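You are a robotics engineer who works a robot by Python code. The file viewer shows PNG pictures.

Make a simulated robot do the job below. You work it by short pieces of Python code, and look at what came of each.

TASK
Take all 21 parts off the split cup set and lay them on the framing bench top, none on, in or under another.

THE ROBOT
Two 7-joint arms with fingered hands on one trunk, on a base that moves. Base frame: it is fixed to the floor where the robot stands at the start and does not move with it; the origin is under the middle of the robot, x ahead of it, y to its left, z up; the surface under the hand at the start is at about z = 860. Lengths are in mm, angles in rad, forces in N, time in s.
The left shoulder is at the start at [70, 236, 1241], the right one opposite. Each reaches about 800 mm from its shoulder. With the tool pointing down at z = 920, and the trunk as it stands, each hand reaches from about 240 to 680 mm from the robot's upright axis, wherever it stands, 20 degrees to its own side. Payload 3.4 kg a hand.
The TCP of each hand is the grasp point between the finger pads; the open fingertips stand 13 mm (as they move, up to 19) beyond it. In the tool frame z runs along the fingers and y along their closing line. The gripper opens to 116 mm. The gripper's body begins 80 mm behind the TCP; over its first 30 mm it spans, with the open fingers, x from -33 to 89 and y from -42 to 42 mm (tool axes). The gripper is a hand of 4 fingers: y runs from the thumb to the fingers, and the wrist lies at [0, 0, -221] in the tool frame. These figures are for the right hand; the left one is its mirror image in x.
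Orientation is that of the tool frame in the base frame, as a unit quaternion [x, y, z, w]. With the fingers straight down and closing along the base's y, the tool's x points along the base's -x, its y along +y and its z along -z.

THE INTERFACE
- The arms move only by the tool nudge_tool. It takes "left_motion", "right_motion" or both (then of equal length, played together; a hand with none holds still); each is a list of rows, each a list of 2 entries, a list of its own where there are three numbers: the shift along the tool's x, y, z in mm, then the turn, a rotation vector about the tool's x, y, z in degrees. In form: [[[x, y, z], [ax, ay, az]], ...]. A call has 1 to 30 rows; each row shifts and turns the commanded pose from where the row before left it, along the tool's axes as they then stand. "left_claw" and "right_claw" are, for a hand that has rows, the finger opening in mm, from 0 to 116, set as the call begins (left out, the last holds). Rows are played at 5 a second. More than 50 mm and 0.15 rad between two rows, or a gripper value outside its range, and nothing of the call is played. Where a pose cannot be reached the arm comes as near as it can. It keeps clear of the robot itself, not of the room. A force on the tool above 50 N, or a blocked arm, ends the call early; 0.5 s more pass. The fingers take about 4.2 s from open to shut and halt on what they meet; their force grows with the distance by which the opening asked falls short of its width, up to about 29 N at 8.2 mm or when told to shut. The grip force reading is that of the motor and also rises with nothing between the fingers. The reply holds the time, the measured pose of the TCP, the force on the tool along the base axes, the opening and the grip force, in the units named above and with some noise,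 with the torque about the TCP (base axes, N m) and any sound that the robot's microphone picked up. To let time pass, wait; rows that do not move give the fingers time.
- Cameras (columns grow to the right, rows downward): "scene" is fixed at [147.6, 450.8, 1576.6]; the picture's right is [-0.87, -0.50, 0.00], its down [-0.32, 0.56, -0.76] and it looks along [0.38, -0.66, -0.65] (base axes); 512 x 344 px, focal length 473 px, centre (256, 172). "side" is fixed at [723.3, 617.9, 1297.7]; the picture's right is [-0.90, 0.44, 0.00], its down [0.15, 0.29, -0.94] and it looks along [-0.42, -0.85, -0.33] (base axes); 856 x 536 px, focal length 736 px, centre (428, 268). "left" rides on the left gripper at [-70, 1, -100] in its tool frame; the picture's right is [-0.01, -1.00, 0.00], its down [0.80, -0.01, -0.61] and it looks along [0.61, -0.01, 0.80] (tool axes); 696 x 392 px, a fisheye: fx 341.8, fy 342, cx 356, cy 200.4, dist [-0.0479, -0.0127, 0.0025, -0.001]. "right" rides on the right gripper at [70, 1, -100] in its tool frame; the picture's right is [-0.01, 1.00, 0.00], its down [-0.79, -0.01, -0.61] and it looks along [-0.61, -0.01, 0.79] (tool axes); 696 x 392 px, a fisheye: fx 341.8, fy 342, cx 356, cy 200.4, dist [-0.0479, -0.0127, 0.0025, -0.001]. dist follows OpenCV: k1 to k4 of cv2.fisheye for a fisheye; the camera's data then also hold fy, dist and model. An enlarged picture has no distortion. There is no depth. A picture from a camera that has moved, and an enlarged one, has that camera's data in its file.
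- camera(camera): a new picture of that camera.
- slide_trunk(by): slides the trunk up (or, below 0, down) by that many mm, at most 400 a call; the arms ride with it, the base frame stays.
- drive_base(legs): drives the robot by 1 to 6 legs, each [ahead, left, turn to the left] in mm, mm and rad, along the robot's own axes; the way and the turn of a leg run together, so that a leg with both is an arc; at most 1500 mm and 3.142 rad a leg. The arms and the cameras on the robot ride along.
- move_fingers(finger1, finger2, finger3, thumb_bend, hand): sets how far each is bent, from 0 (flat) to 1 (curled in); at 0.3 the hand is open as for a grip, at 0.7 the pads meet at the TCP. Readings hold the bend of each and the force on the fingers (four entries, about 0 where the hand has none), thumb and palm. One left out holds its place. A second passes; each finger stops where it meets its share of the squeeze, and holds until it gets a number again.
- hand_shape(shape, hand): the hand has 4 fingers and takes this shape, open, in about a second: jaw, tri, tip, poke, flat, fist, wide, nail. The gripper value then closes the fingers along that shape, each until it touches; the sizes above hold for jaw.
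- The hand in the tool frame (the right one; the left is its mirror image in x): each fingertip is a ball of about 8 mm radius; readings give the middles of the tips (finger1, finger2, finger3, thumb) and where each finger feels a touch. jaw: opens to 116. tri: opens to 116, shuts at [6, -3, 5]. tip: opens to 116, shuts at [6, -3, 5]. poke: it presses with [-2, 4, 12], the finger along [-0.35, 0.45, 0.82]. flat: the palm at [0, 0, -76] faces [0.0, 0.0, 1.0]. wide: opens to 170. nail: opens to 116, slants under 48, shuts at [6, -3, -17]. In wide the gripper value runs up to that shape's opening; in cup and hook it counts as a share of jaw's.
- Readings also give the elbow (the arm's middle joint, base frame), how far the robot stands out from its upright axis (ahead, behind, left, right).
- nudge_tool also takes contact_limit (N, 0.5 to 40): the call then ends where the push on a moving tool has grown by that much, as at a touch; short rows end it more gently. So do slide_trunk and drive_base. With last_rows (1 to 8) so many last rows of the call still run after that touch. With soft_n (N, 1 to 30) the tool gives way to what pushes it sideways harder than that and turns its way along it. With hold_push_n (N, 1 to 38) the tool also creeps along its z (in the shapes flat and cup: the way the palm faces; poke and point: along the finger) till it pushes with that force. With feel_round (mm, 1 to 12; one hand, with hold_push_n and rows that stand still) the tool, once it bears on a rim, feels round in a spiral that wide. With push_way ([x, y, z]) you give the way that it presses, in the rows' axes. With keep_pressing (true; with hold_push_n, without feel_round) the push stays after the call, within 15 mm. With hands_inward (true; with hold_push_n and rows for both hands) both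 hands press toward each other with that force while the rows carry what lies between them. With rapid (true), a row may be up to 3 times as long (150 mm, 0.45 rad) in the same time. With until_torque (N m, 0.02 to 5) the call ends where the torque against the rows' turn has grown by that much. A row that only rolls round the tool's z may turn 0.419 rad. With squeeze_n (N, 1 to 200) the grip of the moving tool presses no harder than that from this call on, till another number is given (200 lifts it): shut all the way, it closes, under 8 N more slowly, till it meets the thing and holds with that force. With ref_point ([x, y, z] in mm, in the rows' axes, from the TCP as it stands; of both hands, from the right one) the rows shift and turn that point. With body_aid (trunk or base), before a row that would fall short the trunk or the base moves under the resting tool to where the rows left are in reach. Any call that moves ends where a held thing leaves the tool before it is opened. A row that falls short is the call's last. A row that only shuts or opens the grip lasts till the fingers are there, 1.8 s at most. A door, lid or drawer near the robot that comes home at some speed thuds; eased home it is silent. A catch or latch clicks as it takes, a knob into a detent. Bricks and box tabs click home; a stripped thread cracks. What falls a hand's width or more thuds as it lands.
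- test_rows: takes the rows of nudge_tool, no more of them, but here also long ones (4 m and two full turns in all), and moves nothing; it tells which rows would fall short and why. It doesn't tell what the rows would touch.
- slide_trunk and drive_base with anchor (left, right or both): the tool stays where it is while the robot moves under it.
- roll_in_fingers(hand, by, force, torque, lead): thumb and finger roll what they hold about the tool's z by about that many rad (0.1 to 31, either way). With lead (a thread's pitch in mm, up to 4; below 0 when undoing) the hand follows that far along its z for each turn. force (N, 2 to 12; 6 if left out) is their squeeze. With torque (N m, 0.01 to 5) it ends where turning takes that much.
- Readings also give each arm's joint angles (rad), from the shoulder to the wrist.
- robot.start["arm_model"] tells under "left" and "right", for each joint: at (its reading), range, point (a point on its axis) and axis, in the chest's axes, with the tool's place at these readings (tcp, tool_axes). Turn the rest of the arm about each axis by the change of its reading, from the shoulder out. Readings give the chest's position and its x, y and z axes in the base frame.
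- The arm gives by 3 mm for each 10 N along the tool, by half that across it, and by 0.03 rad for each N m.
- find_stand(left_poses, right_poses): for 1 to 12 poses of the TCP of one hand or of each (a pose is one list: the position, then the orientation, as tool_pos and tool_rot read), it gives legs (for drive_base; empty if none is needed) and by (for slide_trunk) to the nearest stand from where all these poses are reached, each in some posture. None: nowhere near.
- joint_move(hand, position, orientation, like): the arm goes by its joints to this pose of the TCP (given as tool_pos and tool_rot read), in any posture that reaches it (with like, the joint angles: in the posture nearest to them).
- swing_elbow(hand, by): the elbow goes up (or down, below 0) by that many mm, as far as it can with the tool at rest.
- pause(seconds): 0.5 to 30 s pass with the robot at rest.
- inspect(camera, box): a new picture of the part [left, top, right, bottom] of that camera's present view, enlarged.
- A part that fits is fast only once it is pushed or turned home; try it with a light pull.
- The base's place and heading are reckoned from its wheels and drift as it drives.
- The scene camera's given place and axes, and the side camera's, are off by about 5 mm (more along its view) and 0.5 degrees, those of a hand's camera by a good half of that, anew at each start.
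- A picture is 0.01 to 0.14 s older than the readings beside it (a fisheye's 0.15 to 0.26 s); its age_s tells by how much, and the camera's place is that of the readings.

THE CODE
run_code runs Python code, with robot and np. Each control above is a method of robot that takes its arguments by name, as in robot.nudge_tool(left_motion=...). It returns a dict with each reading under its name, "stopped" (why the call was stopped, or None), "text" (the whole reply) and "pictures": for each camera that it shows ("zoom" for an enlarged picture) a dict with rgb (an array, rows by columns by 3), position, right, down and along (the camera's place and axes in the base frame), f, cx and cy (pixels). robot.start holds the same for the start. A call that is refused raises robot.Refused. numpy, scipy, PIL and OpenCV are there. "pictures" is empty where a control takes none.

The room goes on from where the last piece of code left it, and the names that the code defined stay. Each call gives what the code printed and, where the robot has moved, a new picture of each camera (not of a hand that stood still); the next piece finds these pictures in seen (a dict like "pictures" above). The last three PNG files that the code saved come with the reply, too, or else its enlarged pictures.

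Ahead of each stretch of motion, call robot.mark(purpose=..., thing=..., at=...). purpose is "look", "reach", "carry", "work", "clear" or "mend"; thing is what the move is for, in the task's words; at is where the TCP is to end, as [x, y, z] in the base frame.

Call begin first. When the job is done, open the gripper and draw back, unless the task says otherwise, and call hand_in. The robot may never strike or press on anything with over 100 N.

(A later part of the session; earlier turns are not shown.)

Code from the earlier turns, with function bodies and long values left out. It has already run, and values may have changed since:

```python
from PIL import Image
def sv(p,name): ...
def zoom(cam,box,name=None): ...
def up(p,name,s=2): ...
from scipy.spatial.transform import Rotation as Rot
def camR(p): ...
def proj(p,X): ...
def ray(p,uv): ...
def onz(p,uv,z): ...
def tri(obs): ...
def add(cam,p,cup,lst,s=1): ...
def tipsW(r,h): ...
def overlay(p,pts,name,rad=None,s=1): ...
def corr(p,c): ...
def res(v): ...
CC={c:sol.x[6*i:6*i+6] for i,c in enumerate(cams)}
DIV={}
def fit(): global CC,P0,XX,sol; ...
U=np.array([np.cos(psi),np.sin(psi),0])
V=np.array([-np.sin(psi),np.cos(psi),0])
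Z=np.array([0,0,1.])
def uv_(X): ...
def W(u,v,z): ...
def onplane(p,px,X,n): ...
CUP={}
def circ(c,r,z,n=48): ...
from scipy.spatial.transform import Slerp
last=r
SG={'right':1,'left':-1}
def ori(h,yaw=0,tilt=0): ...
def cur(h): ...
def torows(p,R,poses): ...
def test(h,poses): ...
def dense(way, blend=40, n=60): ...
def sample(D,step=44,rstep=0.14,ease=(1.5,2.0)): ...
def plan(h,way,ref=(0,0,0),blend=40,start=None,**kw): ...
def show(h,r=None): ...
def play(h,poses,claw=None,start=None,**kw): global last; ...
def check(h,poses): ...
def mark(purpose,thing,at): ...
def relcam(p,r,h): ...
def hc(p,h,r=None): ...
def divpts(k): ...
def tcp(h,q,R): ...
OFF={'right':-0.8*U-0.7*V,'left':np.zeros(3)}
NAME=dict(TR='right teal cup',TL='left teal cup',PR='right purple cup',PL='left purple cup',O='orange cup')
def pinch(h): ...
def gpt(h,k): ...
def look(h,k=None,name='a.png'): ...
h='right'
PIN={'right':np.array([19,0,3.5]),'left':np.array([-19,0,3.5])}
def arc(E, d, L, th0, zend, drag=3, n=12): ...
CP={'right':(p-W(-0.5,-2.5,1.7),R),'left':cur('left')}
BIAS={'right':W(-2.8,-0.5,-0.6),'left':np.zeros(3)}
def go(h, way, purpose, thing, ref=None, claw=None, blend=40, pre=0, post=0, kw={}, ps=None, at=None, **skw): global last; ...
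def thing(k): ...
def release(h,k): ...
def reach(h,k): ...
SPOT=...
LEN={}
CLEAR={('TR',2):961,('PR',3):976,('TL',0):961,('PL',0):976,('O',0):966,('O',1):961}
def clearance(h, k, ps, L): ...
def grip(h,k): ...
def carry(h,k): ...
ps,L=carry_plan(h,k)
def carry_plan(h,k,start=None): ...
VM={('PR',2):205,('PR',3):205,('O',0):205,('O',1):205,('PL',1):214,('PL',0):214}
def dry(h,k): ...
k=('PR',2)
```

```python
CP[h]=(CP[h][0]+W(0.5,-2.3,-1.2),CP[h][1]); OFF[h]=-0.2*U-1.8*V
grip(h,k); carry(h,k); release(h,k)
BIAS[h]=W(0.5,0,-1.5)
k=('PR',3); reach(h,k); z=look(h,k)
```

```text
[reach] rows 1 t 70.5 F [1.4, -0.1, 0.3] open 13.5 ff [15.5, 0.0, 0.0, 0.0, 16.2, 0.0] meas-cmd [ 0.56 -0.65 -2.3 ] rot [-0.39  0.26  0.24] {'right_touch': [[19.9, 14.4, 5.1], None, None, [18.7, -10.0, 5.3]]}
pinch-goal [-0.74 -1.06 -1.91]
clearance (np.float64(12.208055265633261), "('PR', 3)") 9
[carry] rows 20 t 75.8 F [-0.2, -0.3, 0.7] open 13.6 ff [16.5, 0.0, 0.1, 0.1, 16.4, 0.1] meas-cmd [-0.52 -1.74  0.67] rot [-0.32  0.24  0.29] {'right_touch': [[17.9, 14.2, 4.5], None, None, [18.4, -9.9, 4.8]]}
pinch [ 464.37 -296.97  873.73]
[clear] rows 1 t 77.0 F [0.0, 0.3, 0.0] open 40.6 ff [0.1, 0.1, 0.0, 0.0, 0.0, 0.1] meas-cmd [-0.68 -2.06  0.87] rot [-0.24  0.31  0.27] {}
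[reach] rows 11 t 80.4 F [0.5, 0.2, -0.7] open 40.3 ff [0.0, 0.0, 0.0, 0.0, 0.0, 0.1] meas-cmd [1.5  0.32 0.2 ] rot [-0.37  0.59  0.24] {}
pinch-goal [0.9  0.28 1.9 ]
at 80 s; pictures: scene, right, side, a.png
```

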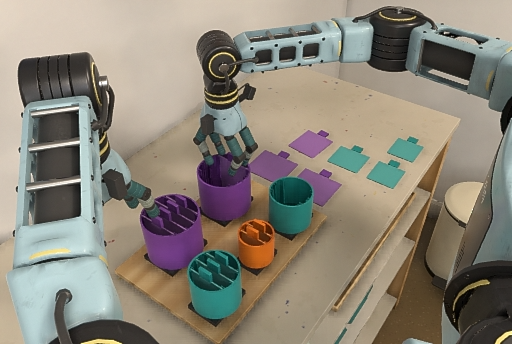

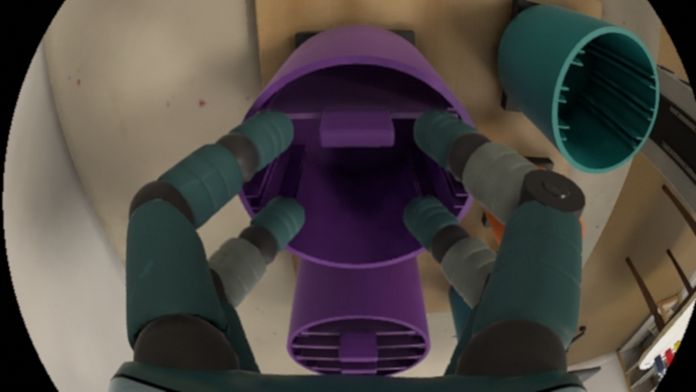

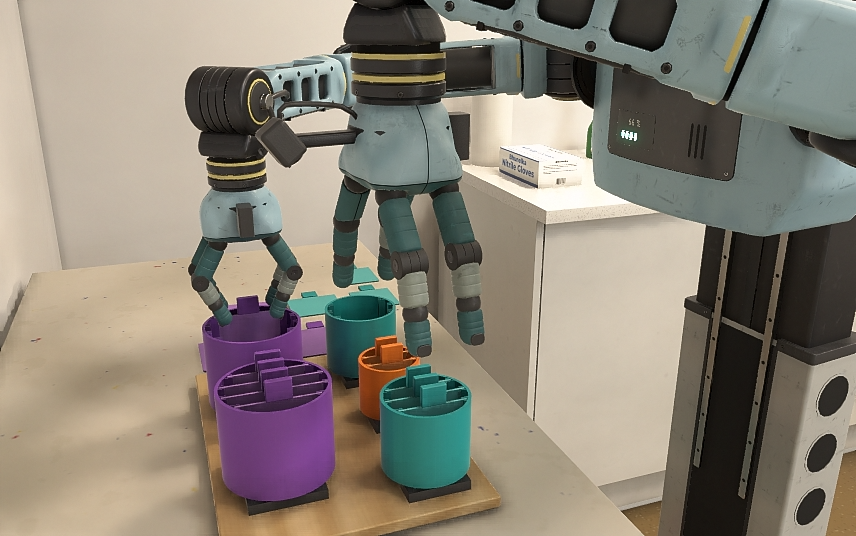

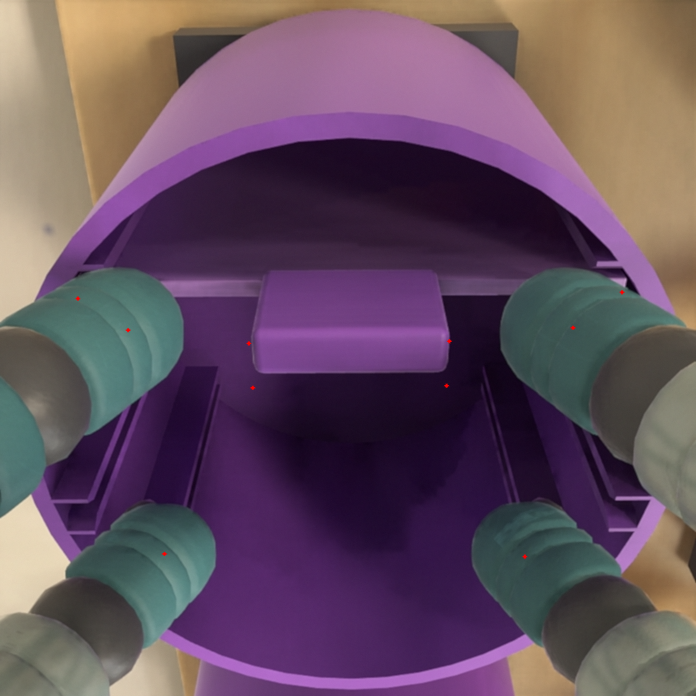

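```python
grip(h,k); carry(h,k); release(h,k)
BIAS[h]=W(0,0.8,-0.3); OFF[h]=-0.5*U-1.5*V
k=('O',0); reach(h,k); z=look(h,k)
```

```text
[reach] rows 1 t 81.5 F [0.1, -0.5, -0.4] open 19.9 ff [13.8, 0.0, 0.0, 0.0, 13.7, 0.0] meas-cmd [1.42 0.11 0.2 ] rot [-0.37  0.59  0.24] {'right_touch': [[19.4, 13.2, 3.3], None, None, [19.1, -10.3, 3.2]]}
pinch-goal [0.82 0.07 1.9 ]
clearance (np.float64(20.687365067467), 'PR') 0
[carry] rows 20 t 86.1 F [0.6, 0.7, 0.7] open 17.4 ff [14.2, 0.0, 0.0, 0.0, 14.2, 0.0] meas-cmd [-0.7   0.41  0.47] rot [-0.44  0.32  0.16] {'right_touch': [[19.1, 13.1, 3.8], None, None, [19.0, -11.3, 4.2]]}
pinch [ 354.22 -294.87  873.55]
[clear] rows 1 t 88.0 F [-0.1, -0.6, -0.2] open 40.5 ff [0.0, 0.1, 0.0, 0.0, 0.0, 0.1] meas-cmd [-0.18 -0.64  0.17] rot [-0.18  0.14 -0.08] {}
[reach] rows 13 t 91.6 F [-0.3, -0.5, -0.3] open 40.5 ff [0.1, 0.0, 0.0, 0.0, 0.1, 0.0] meas-cmd [ 1.15  1.21 -2.  ] rot [-0.24  0.09  0.4 ] {}
pinch-goal [ 1.    0.4  -1.67]
at 92 s; pictures: scene, right, side, a.png
```

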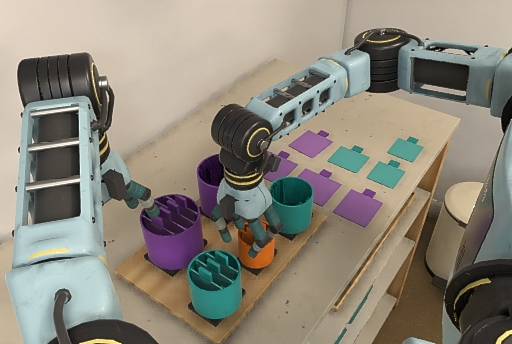

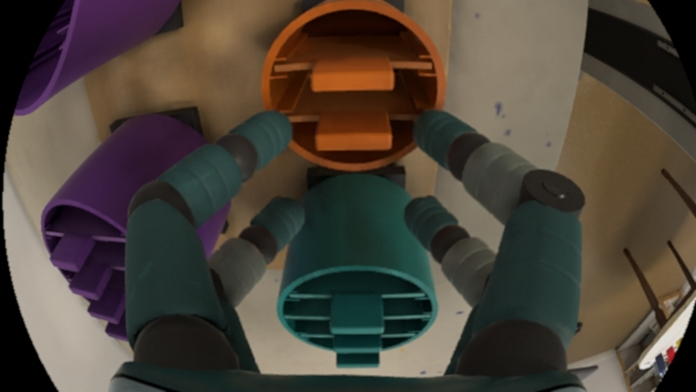

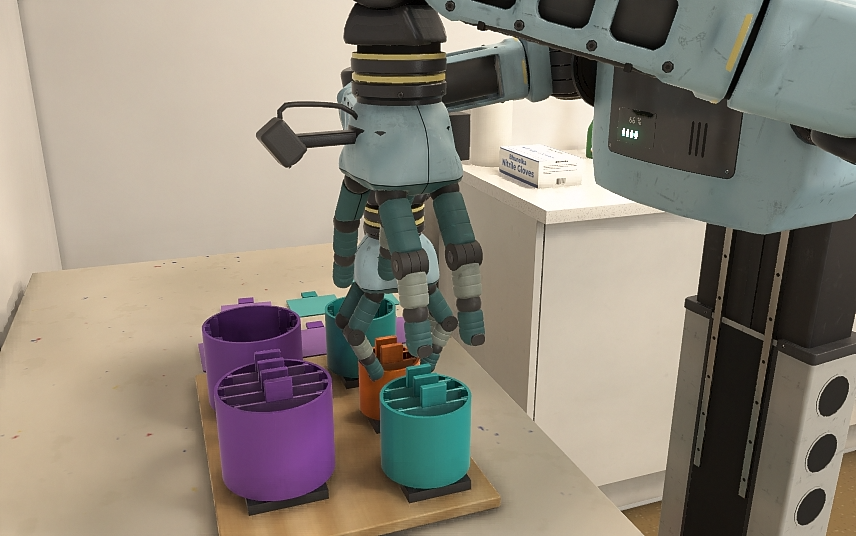

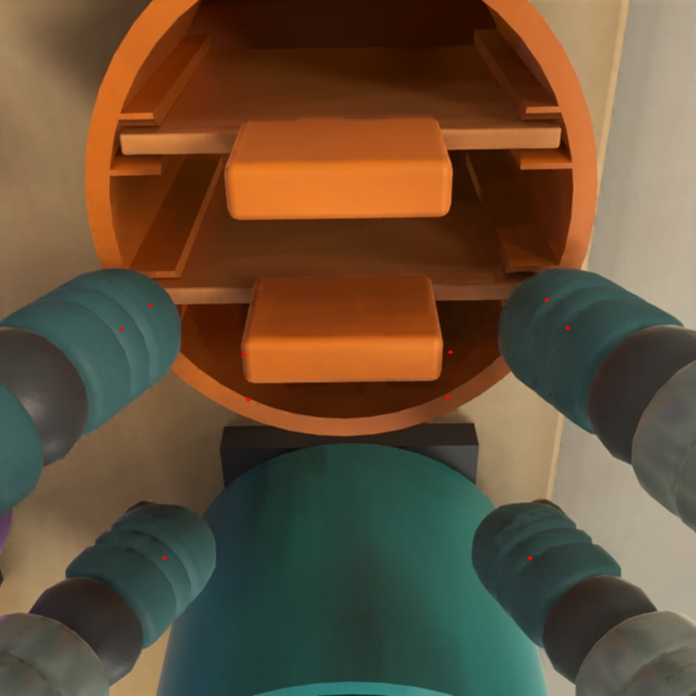

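```python
SPOT[('O',0)]=(438,-522,0); SPOT[('O',1)]=(516,-528,-15)
dry(h,('O',1))
for uu,vv,zz in [(355,-615,915),(470,-610,925),(480,-615,925)]:
    print(robot.test_rows(right_motion=torows(*CP[h],[(W(500,-200,1080),ori(h)),(W(uu,vv,zz+40),ori(h)),(W(uu,vv,zz),ori(h))]))['text'].split('\n')[0])
grip(h,k); carry(h,k); release(h,k)
BIAS[h]=W(0.8,0.8,-1.4)
k=('O',1); reach(h,k); z=look(h,k)
```

```text
('O', 1) 22 (np.float64(17.623130671968056), 'TR') every row is in reach
every row is in reach
every row is in reach
every row is in reach
[reach] rows 1 t 92.9 F [0.0, 0.2, -0.3] open 16.5 ff [14.6, 0.0, 0.1, 0.0, 14.8, 0.0] meas-cmd [ 1.15  1.21 -2.2 ] rot [-0.24  0.09  0.4 ] {'right_touch': [[19.5, 13.3, 4.0], None, None, [19.1, -10.7, 4.3]]}
pinch-goal [ 1.    0.4  -1.87]
clearance (np.float64(12.193090242644855), "('O', 1)") 15
[carry] rows 22 t 97.9 F [0.2, -0.1, 0.5] open 16.5 ff [15.0, 0.0, 0.0, 0.1, 14.9, 0.0] meas-cmd [-1.17 -2.98  0.87] rot [0.01 0.2  0.29] {'right_touch': [[19.7, 12.6, 4.2], None, None, [18.9, -11.1, 4.1]]}
pinch [ 436.73 -524.82  873.92]
[clear] rows 1 t 100.1 F [0.8, 0.0, -0.5] open 40.6 ff [0.1, 0.1, 0.0, 0.0, 0.1, 0.0] meas-cmd [-1.83 -0.64  2.07] rot [0.01 0.2  0.29] {}
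[reach] rows 17 t 104.9 F [-0.8, -0.9, 0.5] open 40.6 ff [0.0, 0.0, 0.1, 0.1, 0.0, 0.0] meas-cmd [ 0.06 -0.12 -0.6 ] rot [-0.23  0.26  0.48] {}
pinch-goal [-0.91 -0.94  0.89]
at 105 s; pictures: scene, right, side, a.png
```

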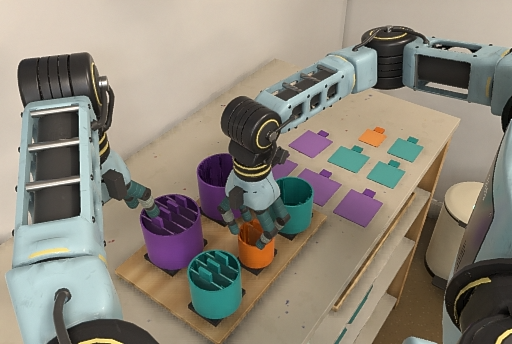

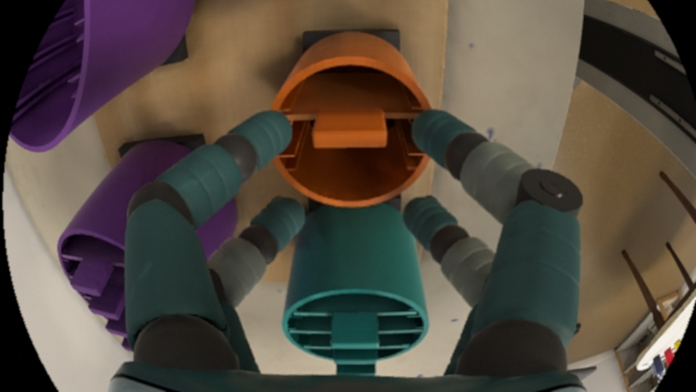

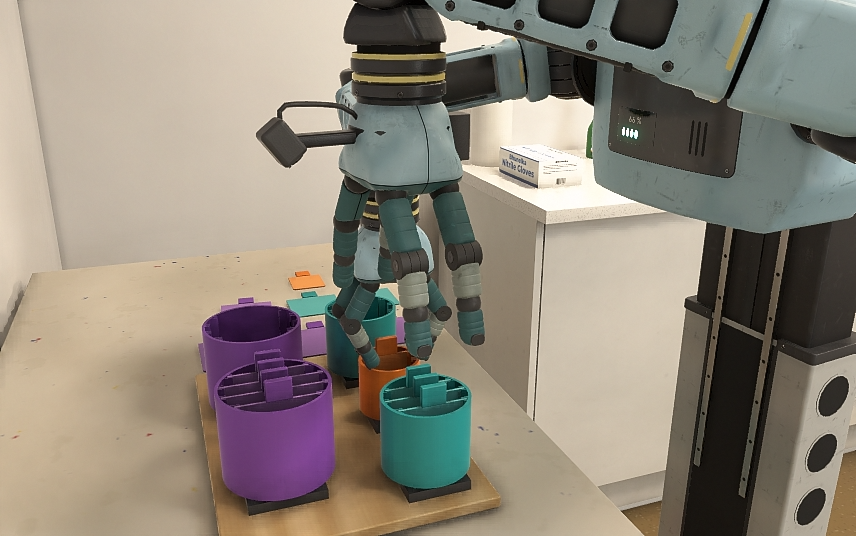

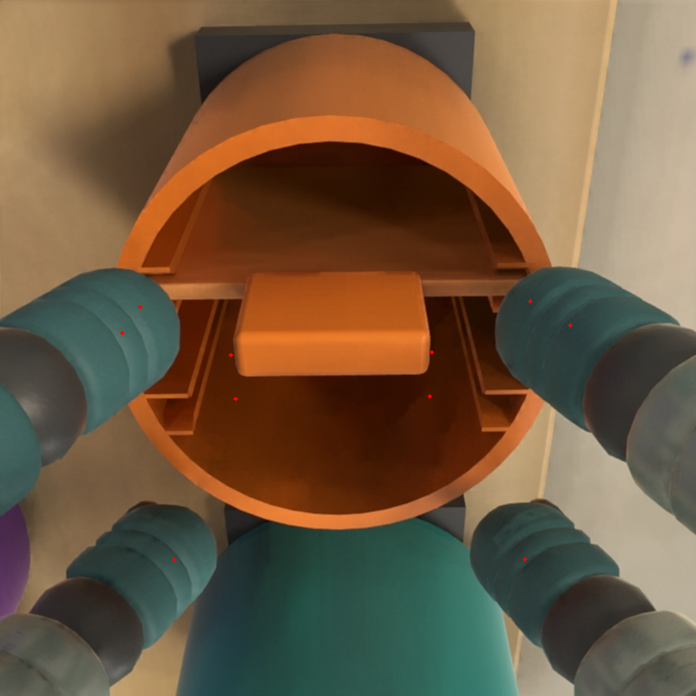

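```python
grip(h,k); carry(h,k); release(h,k)
z=zoom('right',[290,250,420,350]); im=Image.fromarray(z['rgb']).rotate(180); im.save('a.png')
z=zoom('side',[360,440,503,530],'b.png')
```

```text
[reach] rows 1 t 106.0 F [0.1, 0.0, -0.2] open 20.7 ff [14.3, 0.0, 0.1, 0.1, 14.3, 0.0] meas-cmd [-0.03 -0.23 -0.6 ] rot [-0.23  0.26  0.48] {'right_touch': [[19.2, 12.1, 3.9], None, None, [19.2, -12.1, 2.7]]}
pinch-goal [-1.   -1.05  0.89]
clearance (np.float64(17.547654086164812), 'TR') 0
[carry] rows 22 t 111.0 F [-0.4, -0.7, 0.4] open 19.3 ff [14.2, 0.0, 0.0, 0.1, 14.3, 0.0] meas-cmd [-0.11 -4.85  0.67] rot [0.09 0.39 0.23] {'right_touch': [[18.9, 10.9, 4.3], None, None, [19.1, -13.2, 3.4]]}
pinch [ 515.84 -532.77  873.77]
[clear] rows 1 t 112.6 F [-0.1, -0.3, 0.0] open 39.5 ff [0.0, 0.1, 0.0, 0.1, 0.0, 0.1] meas-cmd [-0.03 -2.83  0.77] rot [0.   0.33 0.25] {}
at 113 s; pictures: scene, right, side, a.png, b.png
```

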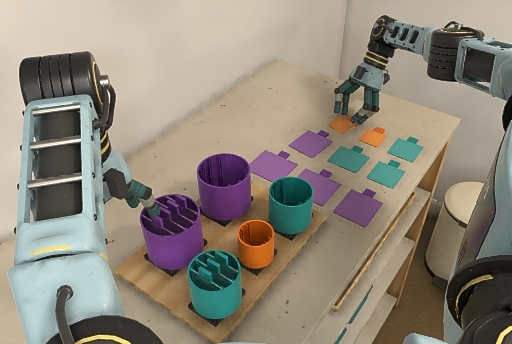

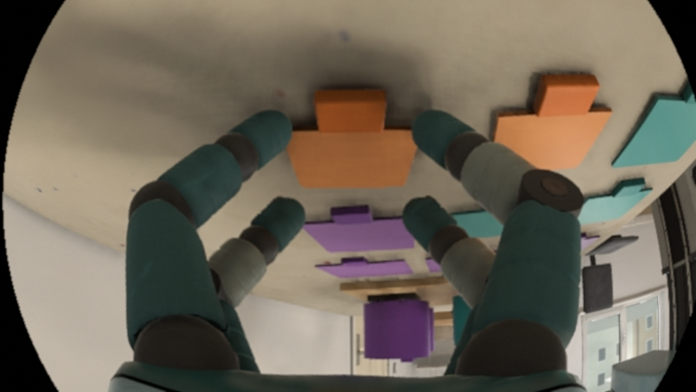

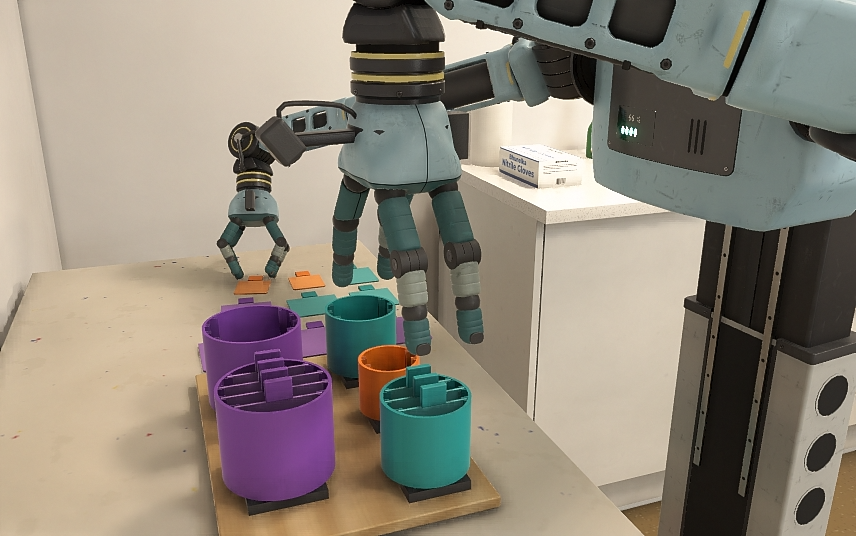

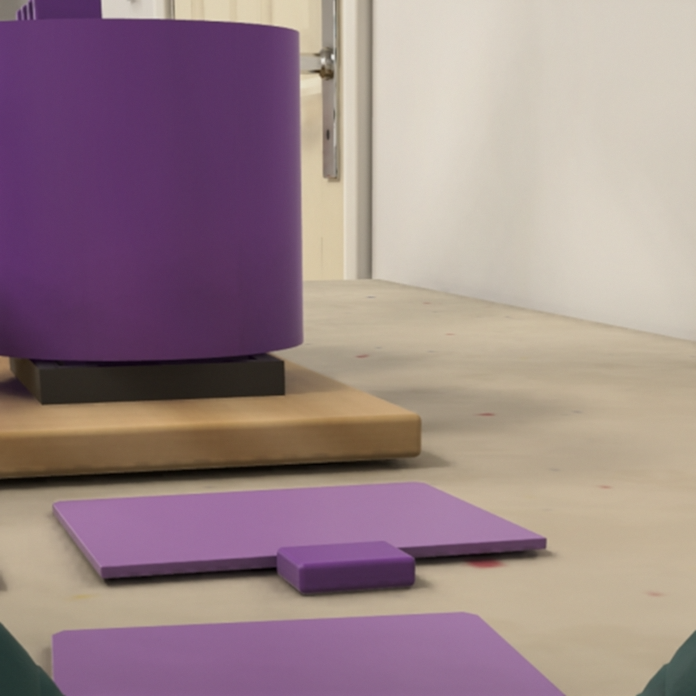

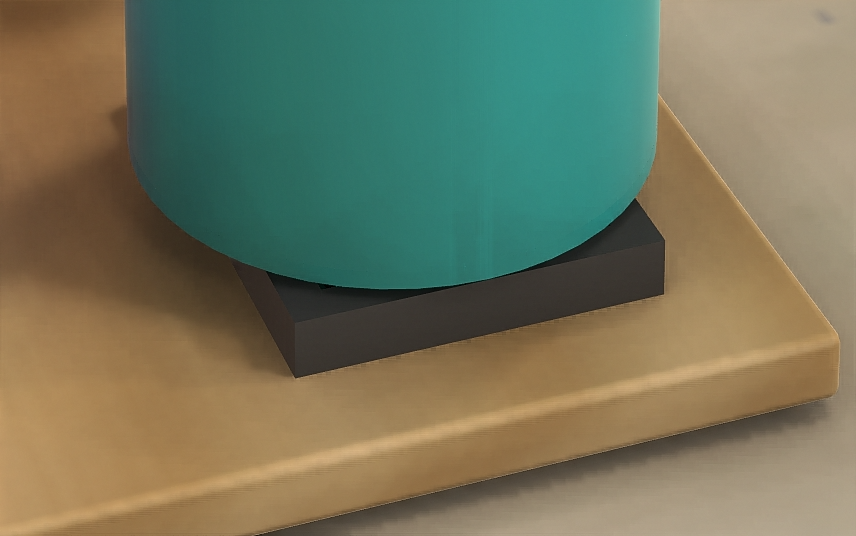

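```python
O3=np.zeros(3)
def cup_g(h,c): return CUP[c]['c']+OFF[h]-Z*{'P':21,'T':21,'O':17}[c[0]]
def reach_cup(h,c,claw,up_=35):
    g=cup_g(h,c)-BIAS[h]; p,R=CP[h]; top=1012
    Rm=Slerp([0,1],Rot.concatenate([R,ori(h)]))
    pu=uv_(p); gu=uv_(g); vmid=-SG[h]*240; f=(vmid-pu[1])/(gu[1]-pu[1])
    way=[(p+up_*Z,Rm(0.05)),(W(pu[0]+(gu[0]-pu[0])*f,vmid,top),Rm(0.85)),(np.r_[g[:2],top],ori(h)),(g,ori(h))]
    go(h,way,'reach',NAME[c],ref=O3,claw=claw,blend=[20,60,24],step=42,ease=(1.5,6))
    print('tcp-goal',uv_(cur(h)[0]-cup_g(h,c)),last[h+'_fingertips'])
BIAS[h]=W(0.3,0,-0.8)
reach_cup(h,'TR',100)
```

```text
[reach] rows 17 t 116.7 F [0.2, -0.1, 0.0] open 101.3 ff [0.0, 0.0, 0.0, 0.0, 0.0, 0.1] meas-cmd [ 1.7  -0.73 -0.2 ] rot [-0.22  0.42  0.32] {}
tcp-goal [ 1.4  -0.73  0.6 ] [[18.7, 58.0, 4.7], [-18.7, 57.7, 5.2], [-19.0, -58.2, 4.2], [19.8, -57.5, 4.7]]
at 117 s; pictures: scene, right, side
```

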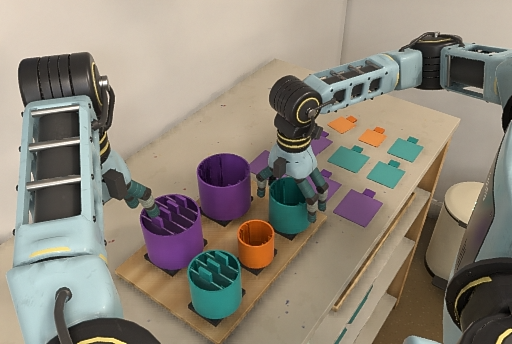

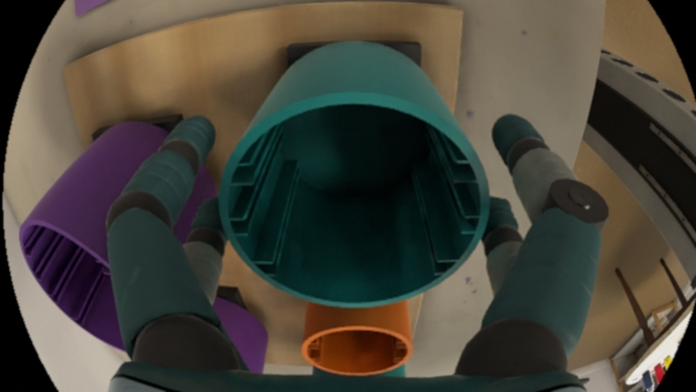

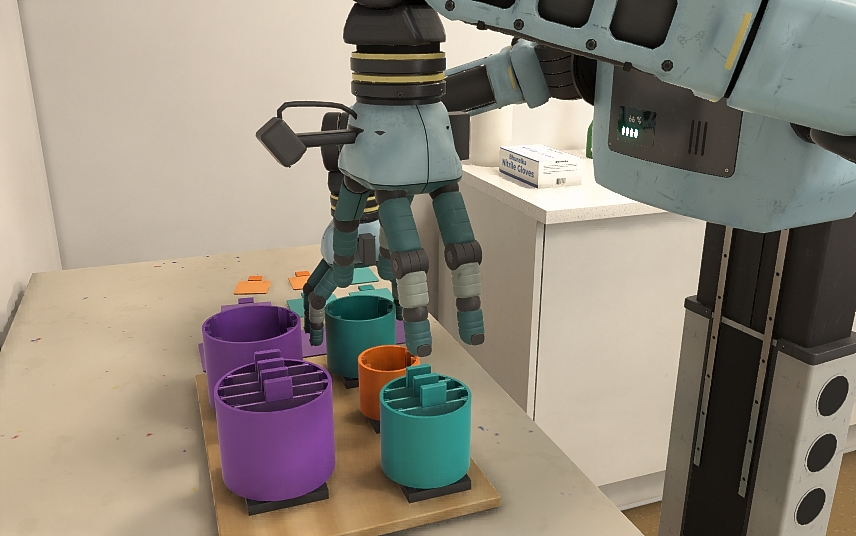

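```python
c='TR'
go(h,None,'reach',NAME[c],claw=62,pre=1,kw=dict(squeeze_n=20))
ff=last[h+'_finger forces']; assert ff[0]+ff[1]>8 and ff[2]+ff[4]>8
p,R=CP[h]; ZG=cur(h)[0][2]
go(h,None,'work',NAME[c],ps=[(p+dz*Z,R) for dz in (3,8,13,18)],kw=dict(contact_limit=12))
z=zoom('scene',[250,160,340,250]); up(z,'a.png')
z=zoom('side',[290,300,433,400],'b.png')
```

```text
[reach] rows 1 t 117.9 F [-0.3, -0.4, 0.5] open 72.0 ff [15.8, 17.5, 16.1, 0.0, 15.5, 0.0] meas-cmd [ 1.59 -0.64 -0.3 ] rot [-0.31  0.34  0.32] {'right_touch': [[15.7, 38.6, 4.4], [-15.2, 39.8, 5.1], [-16.3, -39.9, 5.5], [16.4, -38.9, 5.0]]}
[work] rows 4 t 119.9 F [-1.2, 0.0, -0.9] open 71.8 ff [16.0, 17.5, 15.9, 0.0, 15.6, 0.0] meas-cmd [ 0.98 -1.52  0.2 ] rot [-0.31  0.34  0.32] {'right_touch': [[16.6, 38.9, 4.6], [-16.1, 40.1, 5.1], [-16.1, -40.6, 4.7], [16.8, -39.3, 5.0]]}
at 120 s; pictures: scene, right, side, a.png, b.png
```

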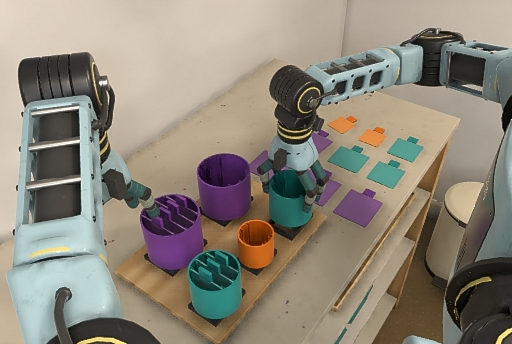

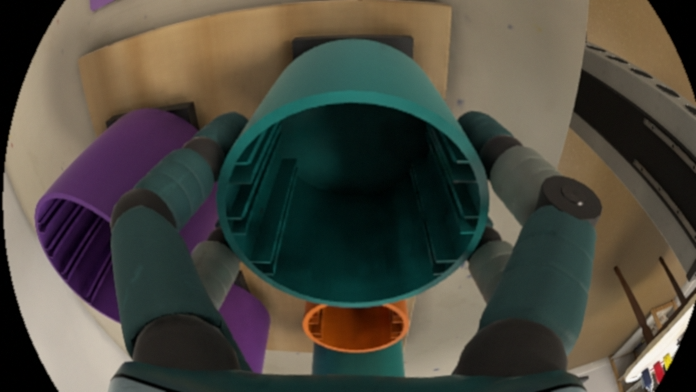

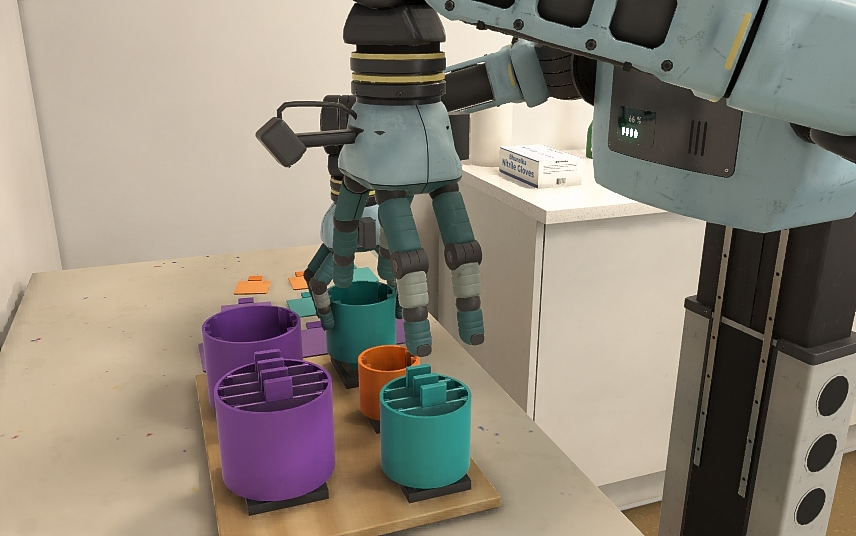

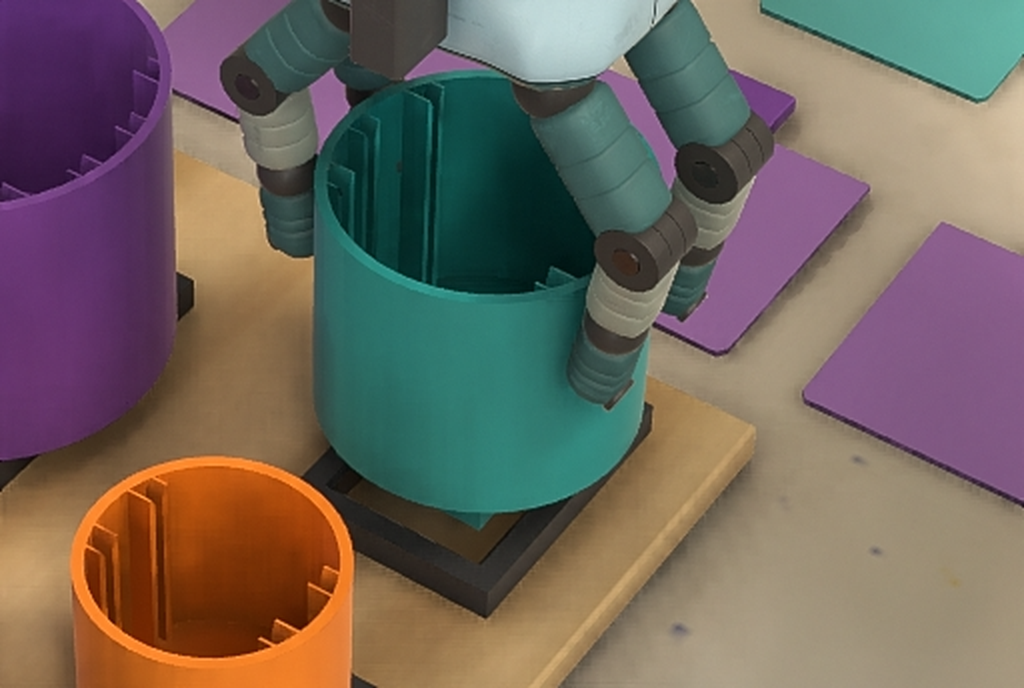

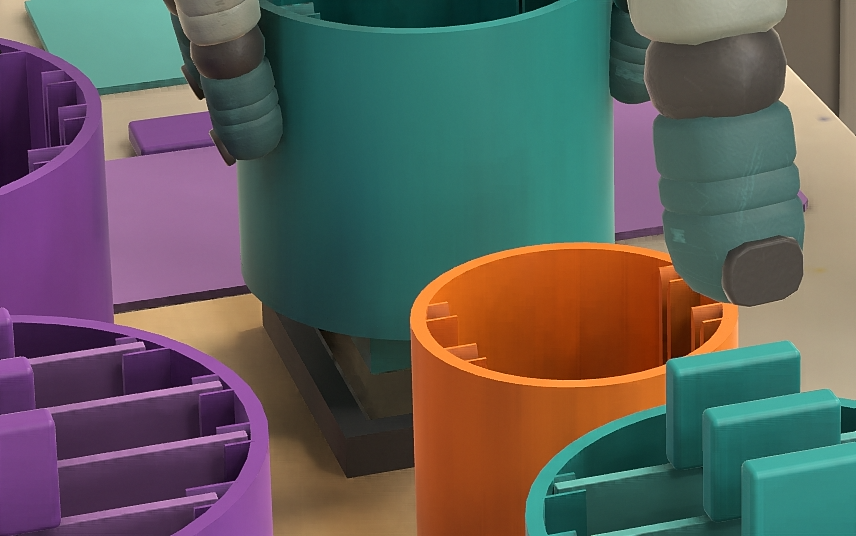

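```python
zc=zoom('scene',[250,160,340,250]); qc=corr(zc,CC['scene']); cc=cur(h)[0]-OFF[h]
print('foot corner',uv_(onplane(qc,(239.5,264.5),cc-24*U,U)),uv_(onplane(qc,(239.5,264.5),cc+24*V,V)),uv_(onplane(corr(z,CC['side']),(370,372),cc+24*V,V)),uv_(cc), 'lift',cur(h)[0][2]-ZG)
print('socket inner corner',uv_(onz(qc,(240.5,281.5),886)))
CSPOT={'TR':(360,-615),'PR':(490,-612)}
def carry_cup(h,c,zg,lift,yaw=0,vertical=0,via=[]):
    p,R=CP[h]; s=W(*CSPOT[c],zg-16)
    way=([(np.r_[p[:2],zg+lift],ori(h))])+[(W(a,b,zg+lift),ori(h,yaw*.3)) for a,b in via]+[(np.r_[s[:2],zg+lift-6],ori(h,yaw)),(s+6*Z,ori(h,yaw))]
    go(h,way,'carry',NAME[c],ref=O3,blend=[max(lift-vertical,8) if vertical else 20]+[50]*len(via)+[22],ease=(3,5),at=s)
def setdown(h,c):
    p,R=CP[h]
    try: go(h,None,'carry',NAME[c],ps=[(p-dz*Z,R) for dz in (3,5,7,9,11)],kw=dict(contact_limit=3),at=p-6*Z)
    except RuntimeError as e: print(e)
    print('z',cur(h)[0][2]-ZG, last['stopped'])
carry_cup(h,c,ZG,36); setdown(h,c)
z=zoom('scene',[360,70,480,170]); up(z,'a.png',1.5)
```

```text
foot corner [419.78 -75.87 899.8 ] [426.79 -87.92 884.71] [463.49 -87.92 891.57] [ 443.78 -111.92  958.3 ] lift 18.5
socket inner corner [419.46 -77.34 886.  ]
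[carry] rows 17 t 124.8 F [-0.3, 0.2, -1.1] open 71.9 ff [16.2, 18.0, 16.9, 0.0, 16.4, 0.1] meas-cmd [-0.36  0.5   1.6 ] rot [-0.31  0.34  0.32] {'right_touch': [[16.3, 39.4, 4.9], [-16.2, 39.7, 5.0], [-16.7, -40.1, 4.7], [17.3, -39.0, 4.9]]}
[carry] rows 5 t 126.6 F [-0.1, 0.0, 0.7] open 71.8 ff [16.5, 18.5, 17.6, 0.0, 17.1, 0.0] meas-cmd [-0.98  1.54  4.4 ] rot [-0.31  0.34  0.32] {'right_touch': [[16.1, 39.1, 4.9], [-15.3, 40.3, 5.3], [-15.6, -40.0, 4.7], [16.3, -38.3, 5.0]], 'stopped in row 5 (right hand)': "the force on the tool changed by as much as was asked; the commanded pose now lies on the row's line, as far along as the tool got"}
stopped: stopped in row 5 (right hand): the force on the tool changed by as much as was asked; the commanded pose now lies on the row's line, as far along as the tool got
z -16.59999999999991 stopped in row 5 (right hand): the force on the tool changed by as much as was asked; the commanded pose now lies on the row's line, as far along as the tool got
at 127 s; pictures: scene, right, side, a.png
```

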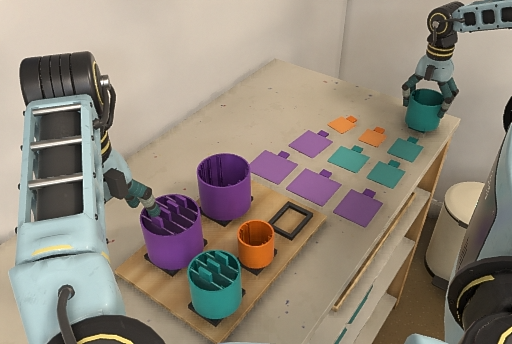

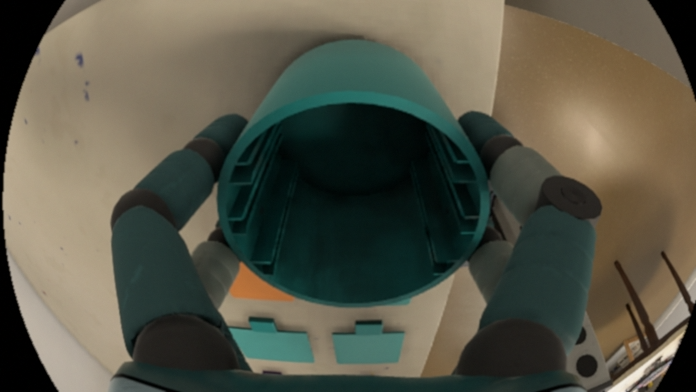

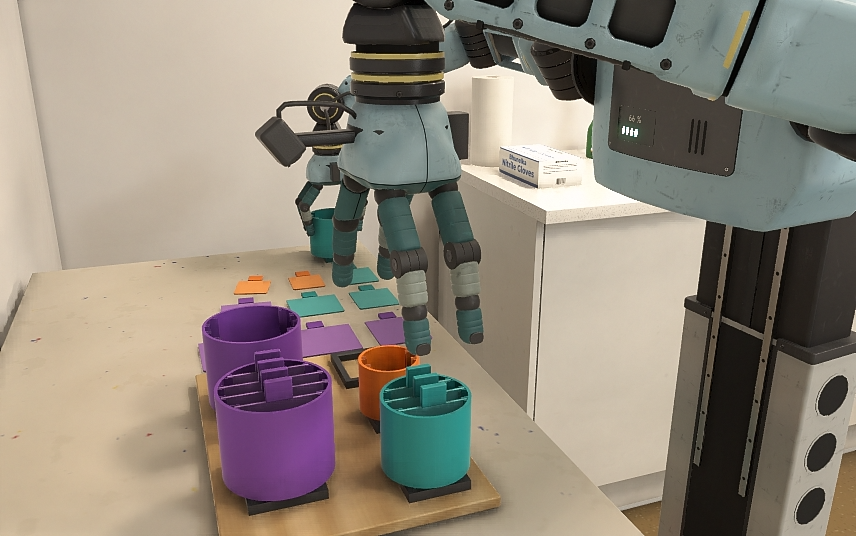

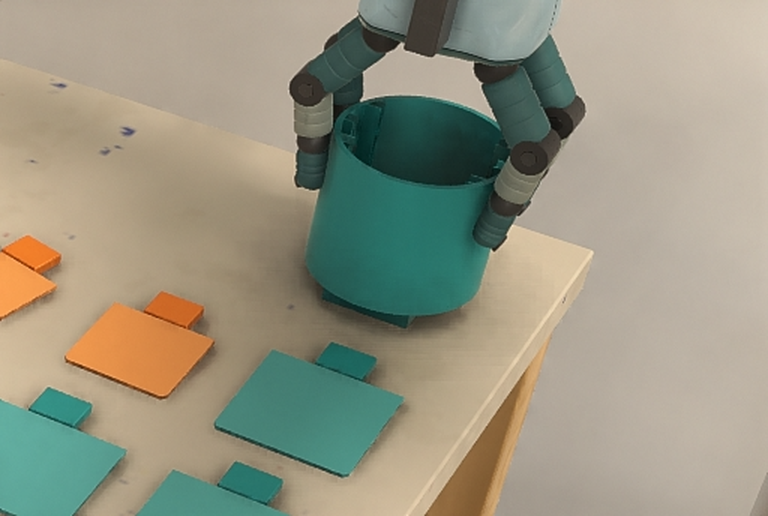

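```python
go(h,None,'clear',NAME[c],claw=98,pre=1)
BIAS[h]=W(1.6,-0.9,-1.2)
c='PR'; reach_cup(h,c,116,up_=72)
print(robot.test_rows(right_motion=torows(*CP[h],[(W(577,-100,990),ori(h)),(W(*CSPOT[c],985),ori(h)),(W(*CSPOT[c],932),ori(h))]))['text'].split('\n')[0])
```

```text
[clear] rows 1 t 127.7 F [-1.0, -1.1, 0.4] open 101.0 ff [0.0, 0.1, 0.0, 0.1, 0.1, 0.0] meas-cmd [-0.18  0.62  1.4 ] rot [0. 0. 0.] {}
[reach] rows 21 t 133.1 F [1.6, 1.1, 1.1] open 115.7 ff [0.1, 0.0, 0.7, 0.0, 0.6, 0.1] meas-cmd [-0.75  0.29  3.5 ] rot [ 0.09  0.08 -0.09] {'right_touch': [None, None, [-15.8, -53.3, -15.5], [16.8, -52.5, -15.6]]}
tcp-goal [-2.35  1.19  4.7 ] [[18.8, 65.6, 4.4], [-18.6, 67.4, 4.8], [-18.9, -66.4, 5.1], [18.6, -66.0, 4.6]]
every row is in reach
at 133 s; pictures: scene, right, side
```

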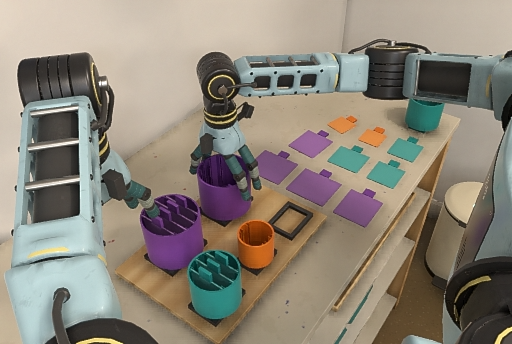

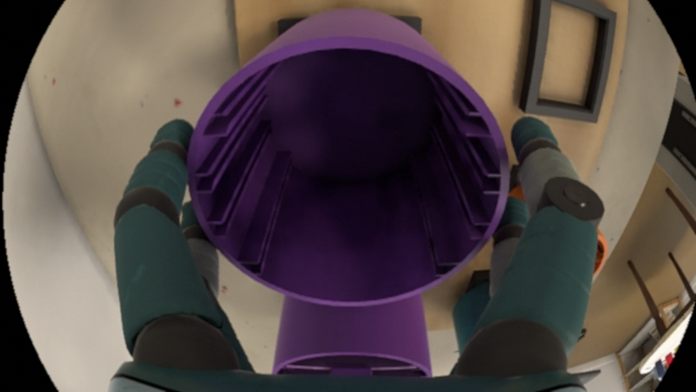

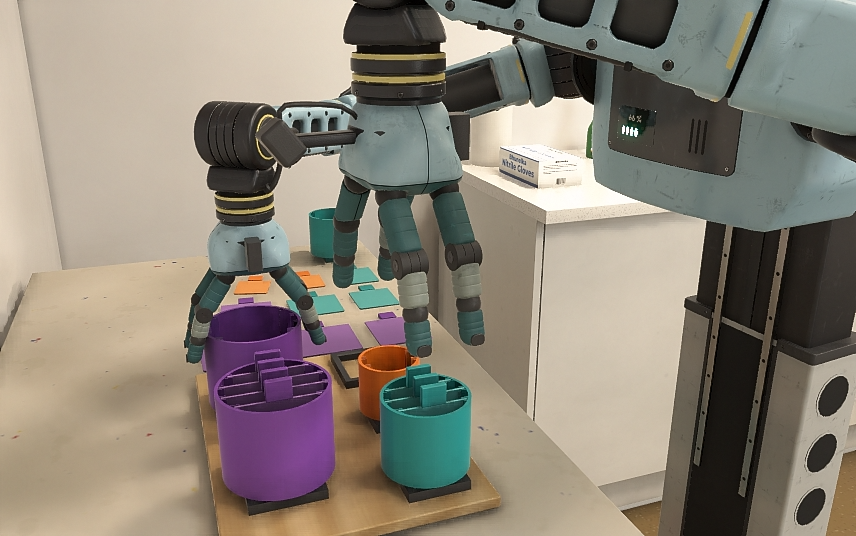

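```python
CP[h]=(cur(h)[0],CP[h][1]); p,R=CP[h]
go(h,None,'reach',NAME[c],claw=84,ps=[(p+W(2.2,-0.8,0),R)]*7,kw=dict(squeeze_n=18))
print(uv_(cur(h)[0]-cup_g(h,c)),last[h+'_fingertips'])
```

```text
[reach] rows 7 t 134.5 F [0.3, -0.5, -0.1] open 106.4 ff [20.3, 21.0, 21.4, 0.0, 20.5, 0.1] meas-cmd [-1.04 -0.58  0.  ] rot [ 0.08 -0.09 -0.09] {'right_touch': [[15.6, 48.6, -15.0], [-18.5, 49.6, -14.7], [-15.8, -52.1, -16.2], [17.0, -51.1, -16.2]]}
[-1.19 -0.19  4.7 ] [[18.6, 55.4, 4.7], [-19.4, 55.7, 6.4], [-19.7, -59.6, 6.3], [19.9, -58.9, 6.6]]
at 135 s; pictures: scene, right, side
```

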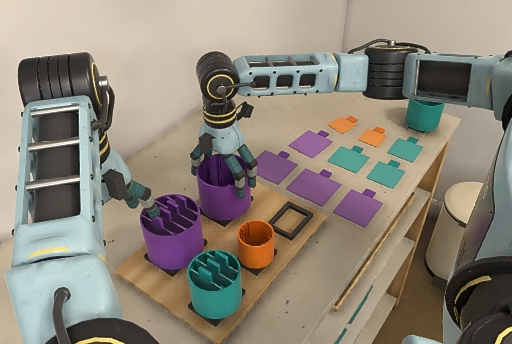

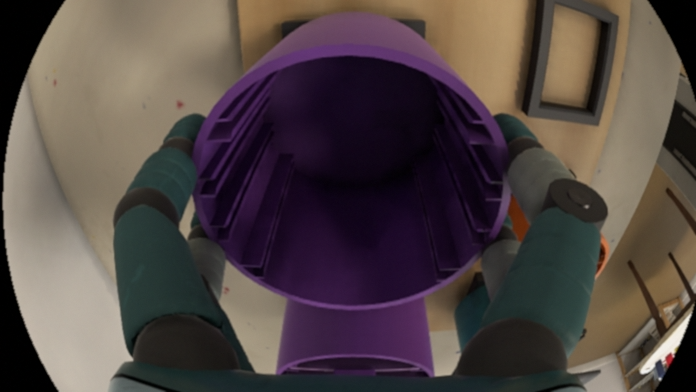

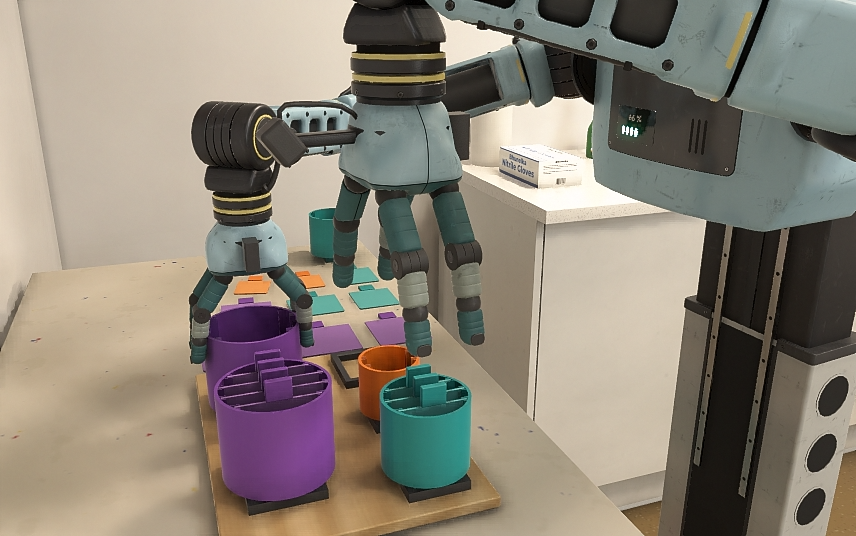

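```python
p,R=CP[h]; ZG=cur(h)[0][2]
go(h,None,'work',NAME[c],ps=[(p+dz*Z,R) for dz in (4,11,18)])
ff=last[h+'_finger forces']; tz=[t[2] for t in last[h+'_touch'] if t]
assert len(tz)==4 and min(ff[0],ff[1],ff[2],ff[4])>8 and (max(tz)<-12 or min(tz)>2), 'check grip'
carry_cup(h,c,ZG,36); setdown(h,c)
z=zoom('scene',[330,60,470,170]); up(z,'a.png',1.5)
```

```text
[work] rows 3 t 135.7 F [-0.2, 0.0, -1.1] open 106.4 ff [20.2, 21.0, 21.2, 0.0, 20.4, 0.1] meas-cmd [-0.76  2.37 -1.4 ] rot [-0.09 -0.08 -0.09] {'right_touch': [[15.4, 49.3, -15.2], [-17.9, 49.6, -14.7], [-16.0, -50.7, -16.0], [16.8, -51.2, -16.1]]}
[carry] rows 18 t 140.8 F [-0.3, 0.7, -1.3] open 106.1 ff [19.5, 20.5, 20.9, 0.0, 20.9, 0.0] meas-cmd [-2.47 -0.97 -0.7 ] rot [-0.09 -0.08 -0.09] {'right_touch': [[15.2, 48.7, -14.4], [-18.2, 49.0, -14.6], [-15.5, -52.3, -16.3], [17.4, -51.1, -15.5]]}
[carry] rows 5 t 142.2 F [-0.7, -0.2, -1.5] open 106.2 ff [19.1, 21.1, 21.5, 0.0, 20.3, 0.1] meas-cmd [-1.56 -0.97  4.7 ] rot [-0.09 -0.08 -0.09] {'right_touch': [[16.0, 49.2, -14.8], [-18.2, 49.0, -14.9], [-15.4, -51.6, -16.1], [16.9, -52.2, -16.4]], 'stopped in row 4 (right hand)': "the force on the tool changed by as much as was asked; the commanded pose now lies on the row's line, as far along as the tool got"}
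stopped: stopped in row 4 (right hand): the force on the tool changed by as much as was asked; the commanded pose now lies on the row's line, as far along as the tool got
z -16.300000000000068 stopped in row 4 (right hand): the force on the tool changed by as much as was asked; the commanded pose now lies on the row's line, as far along as the tool got
at 142 s; pictures: scene, right, side, a.png
```

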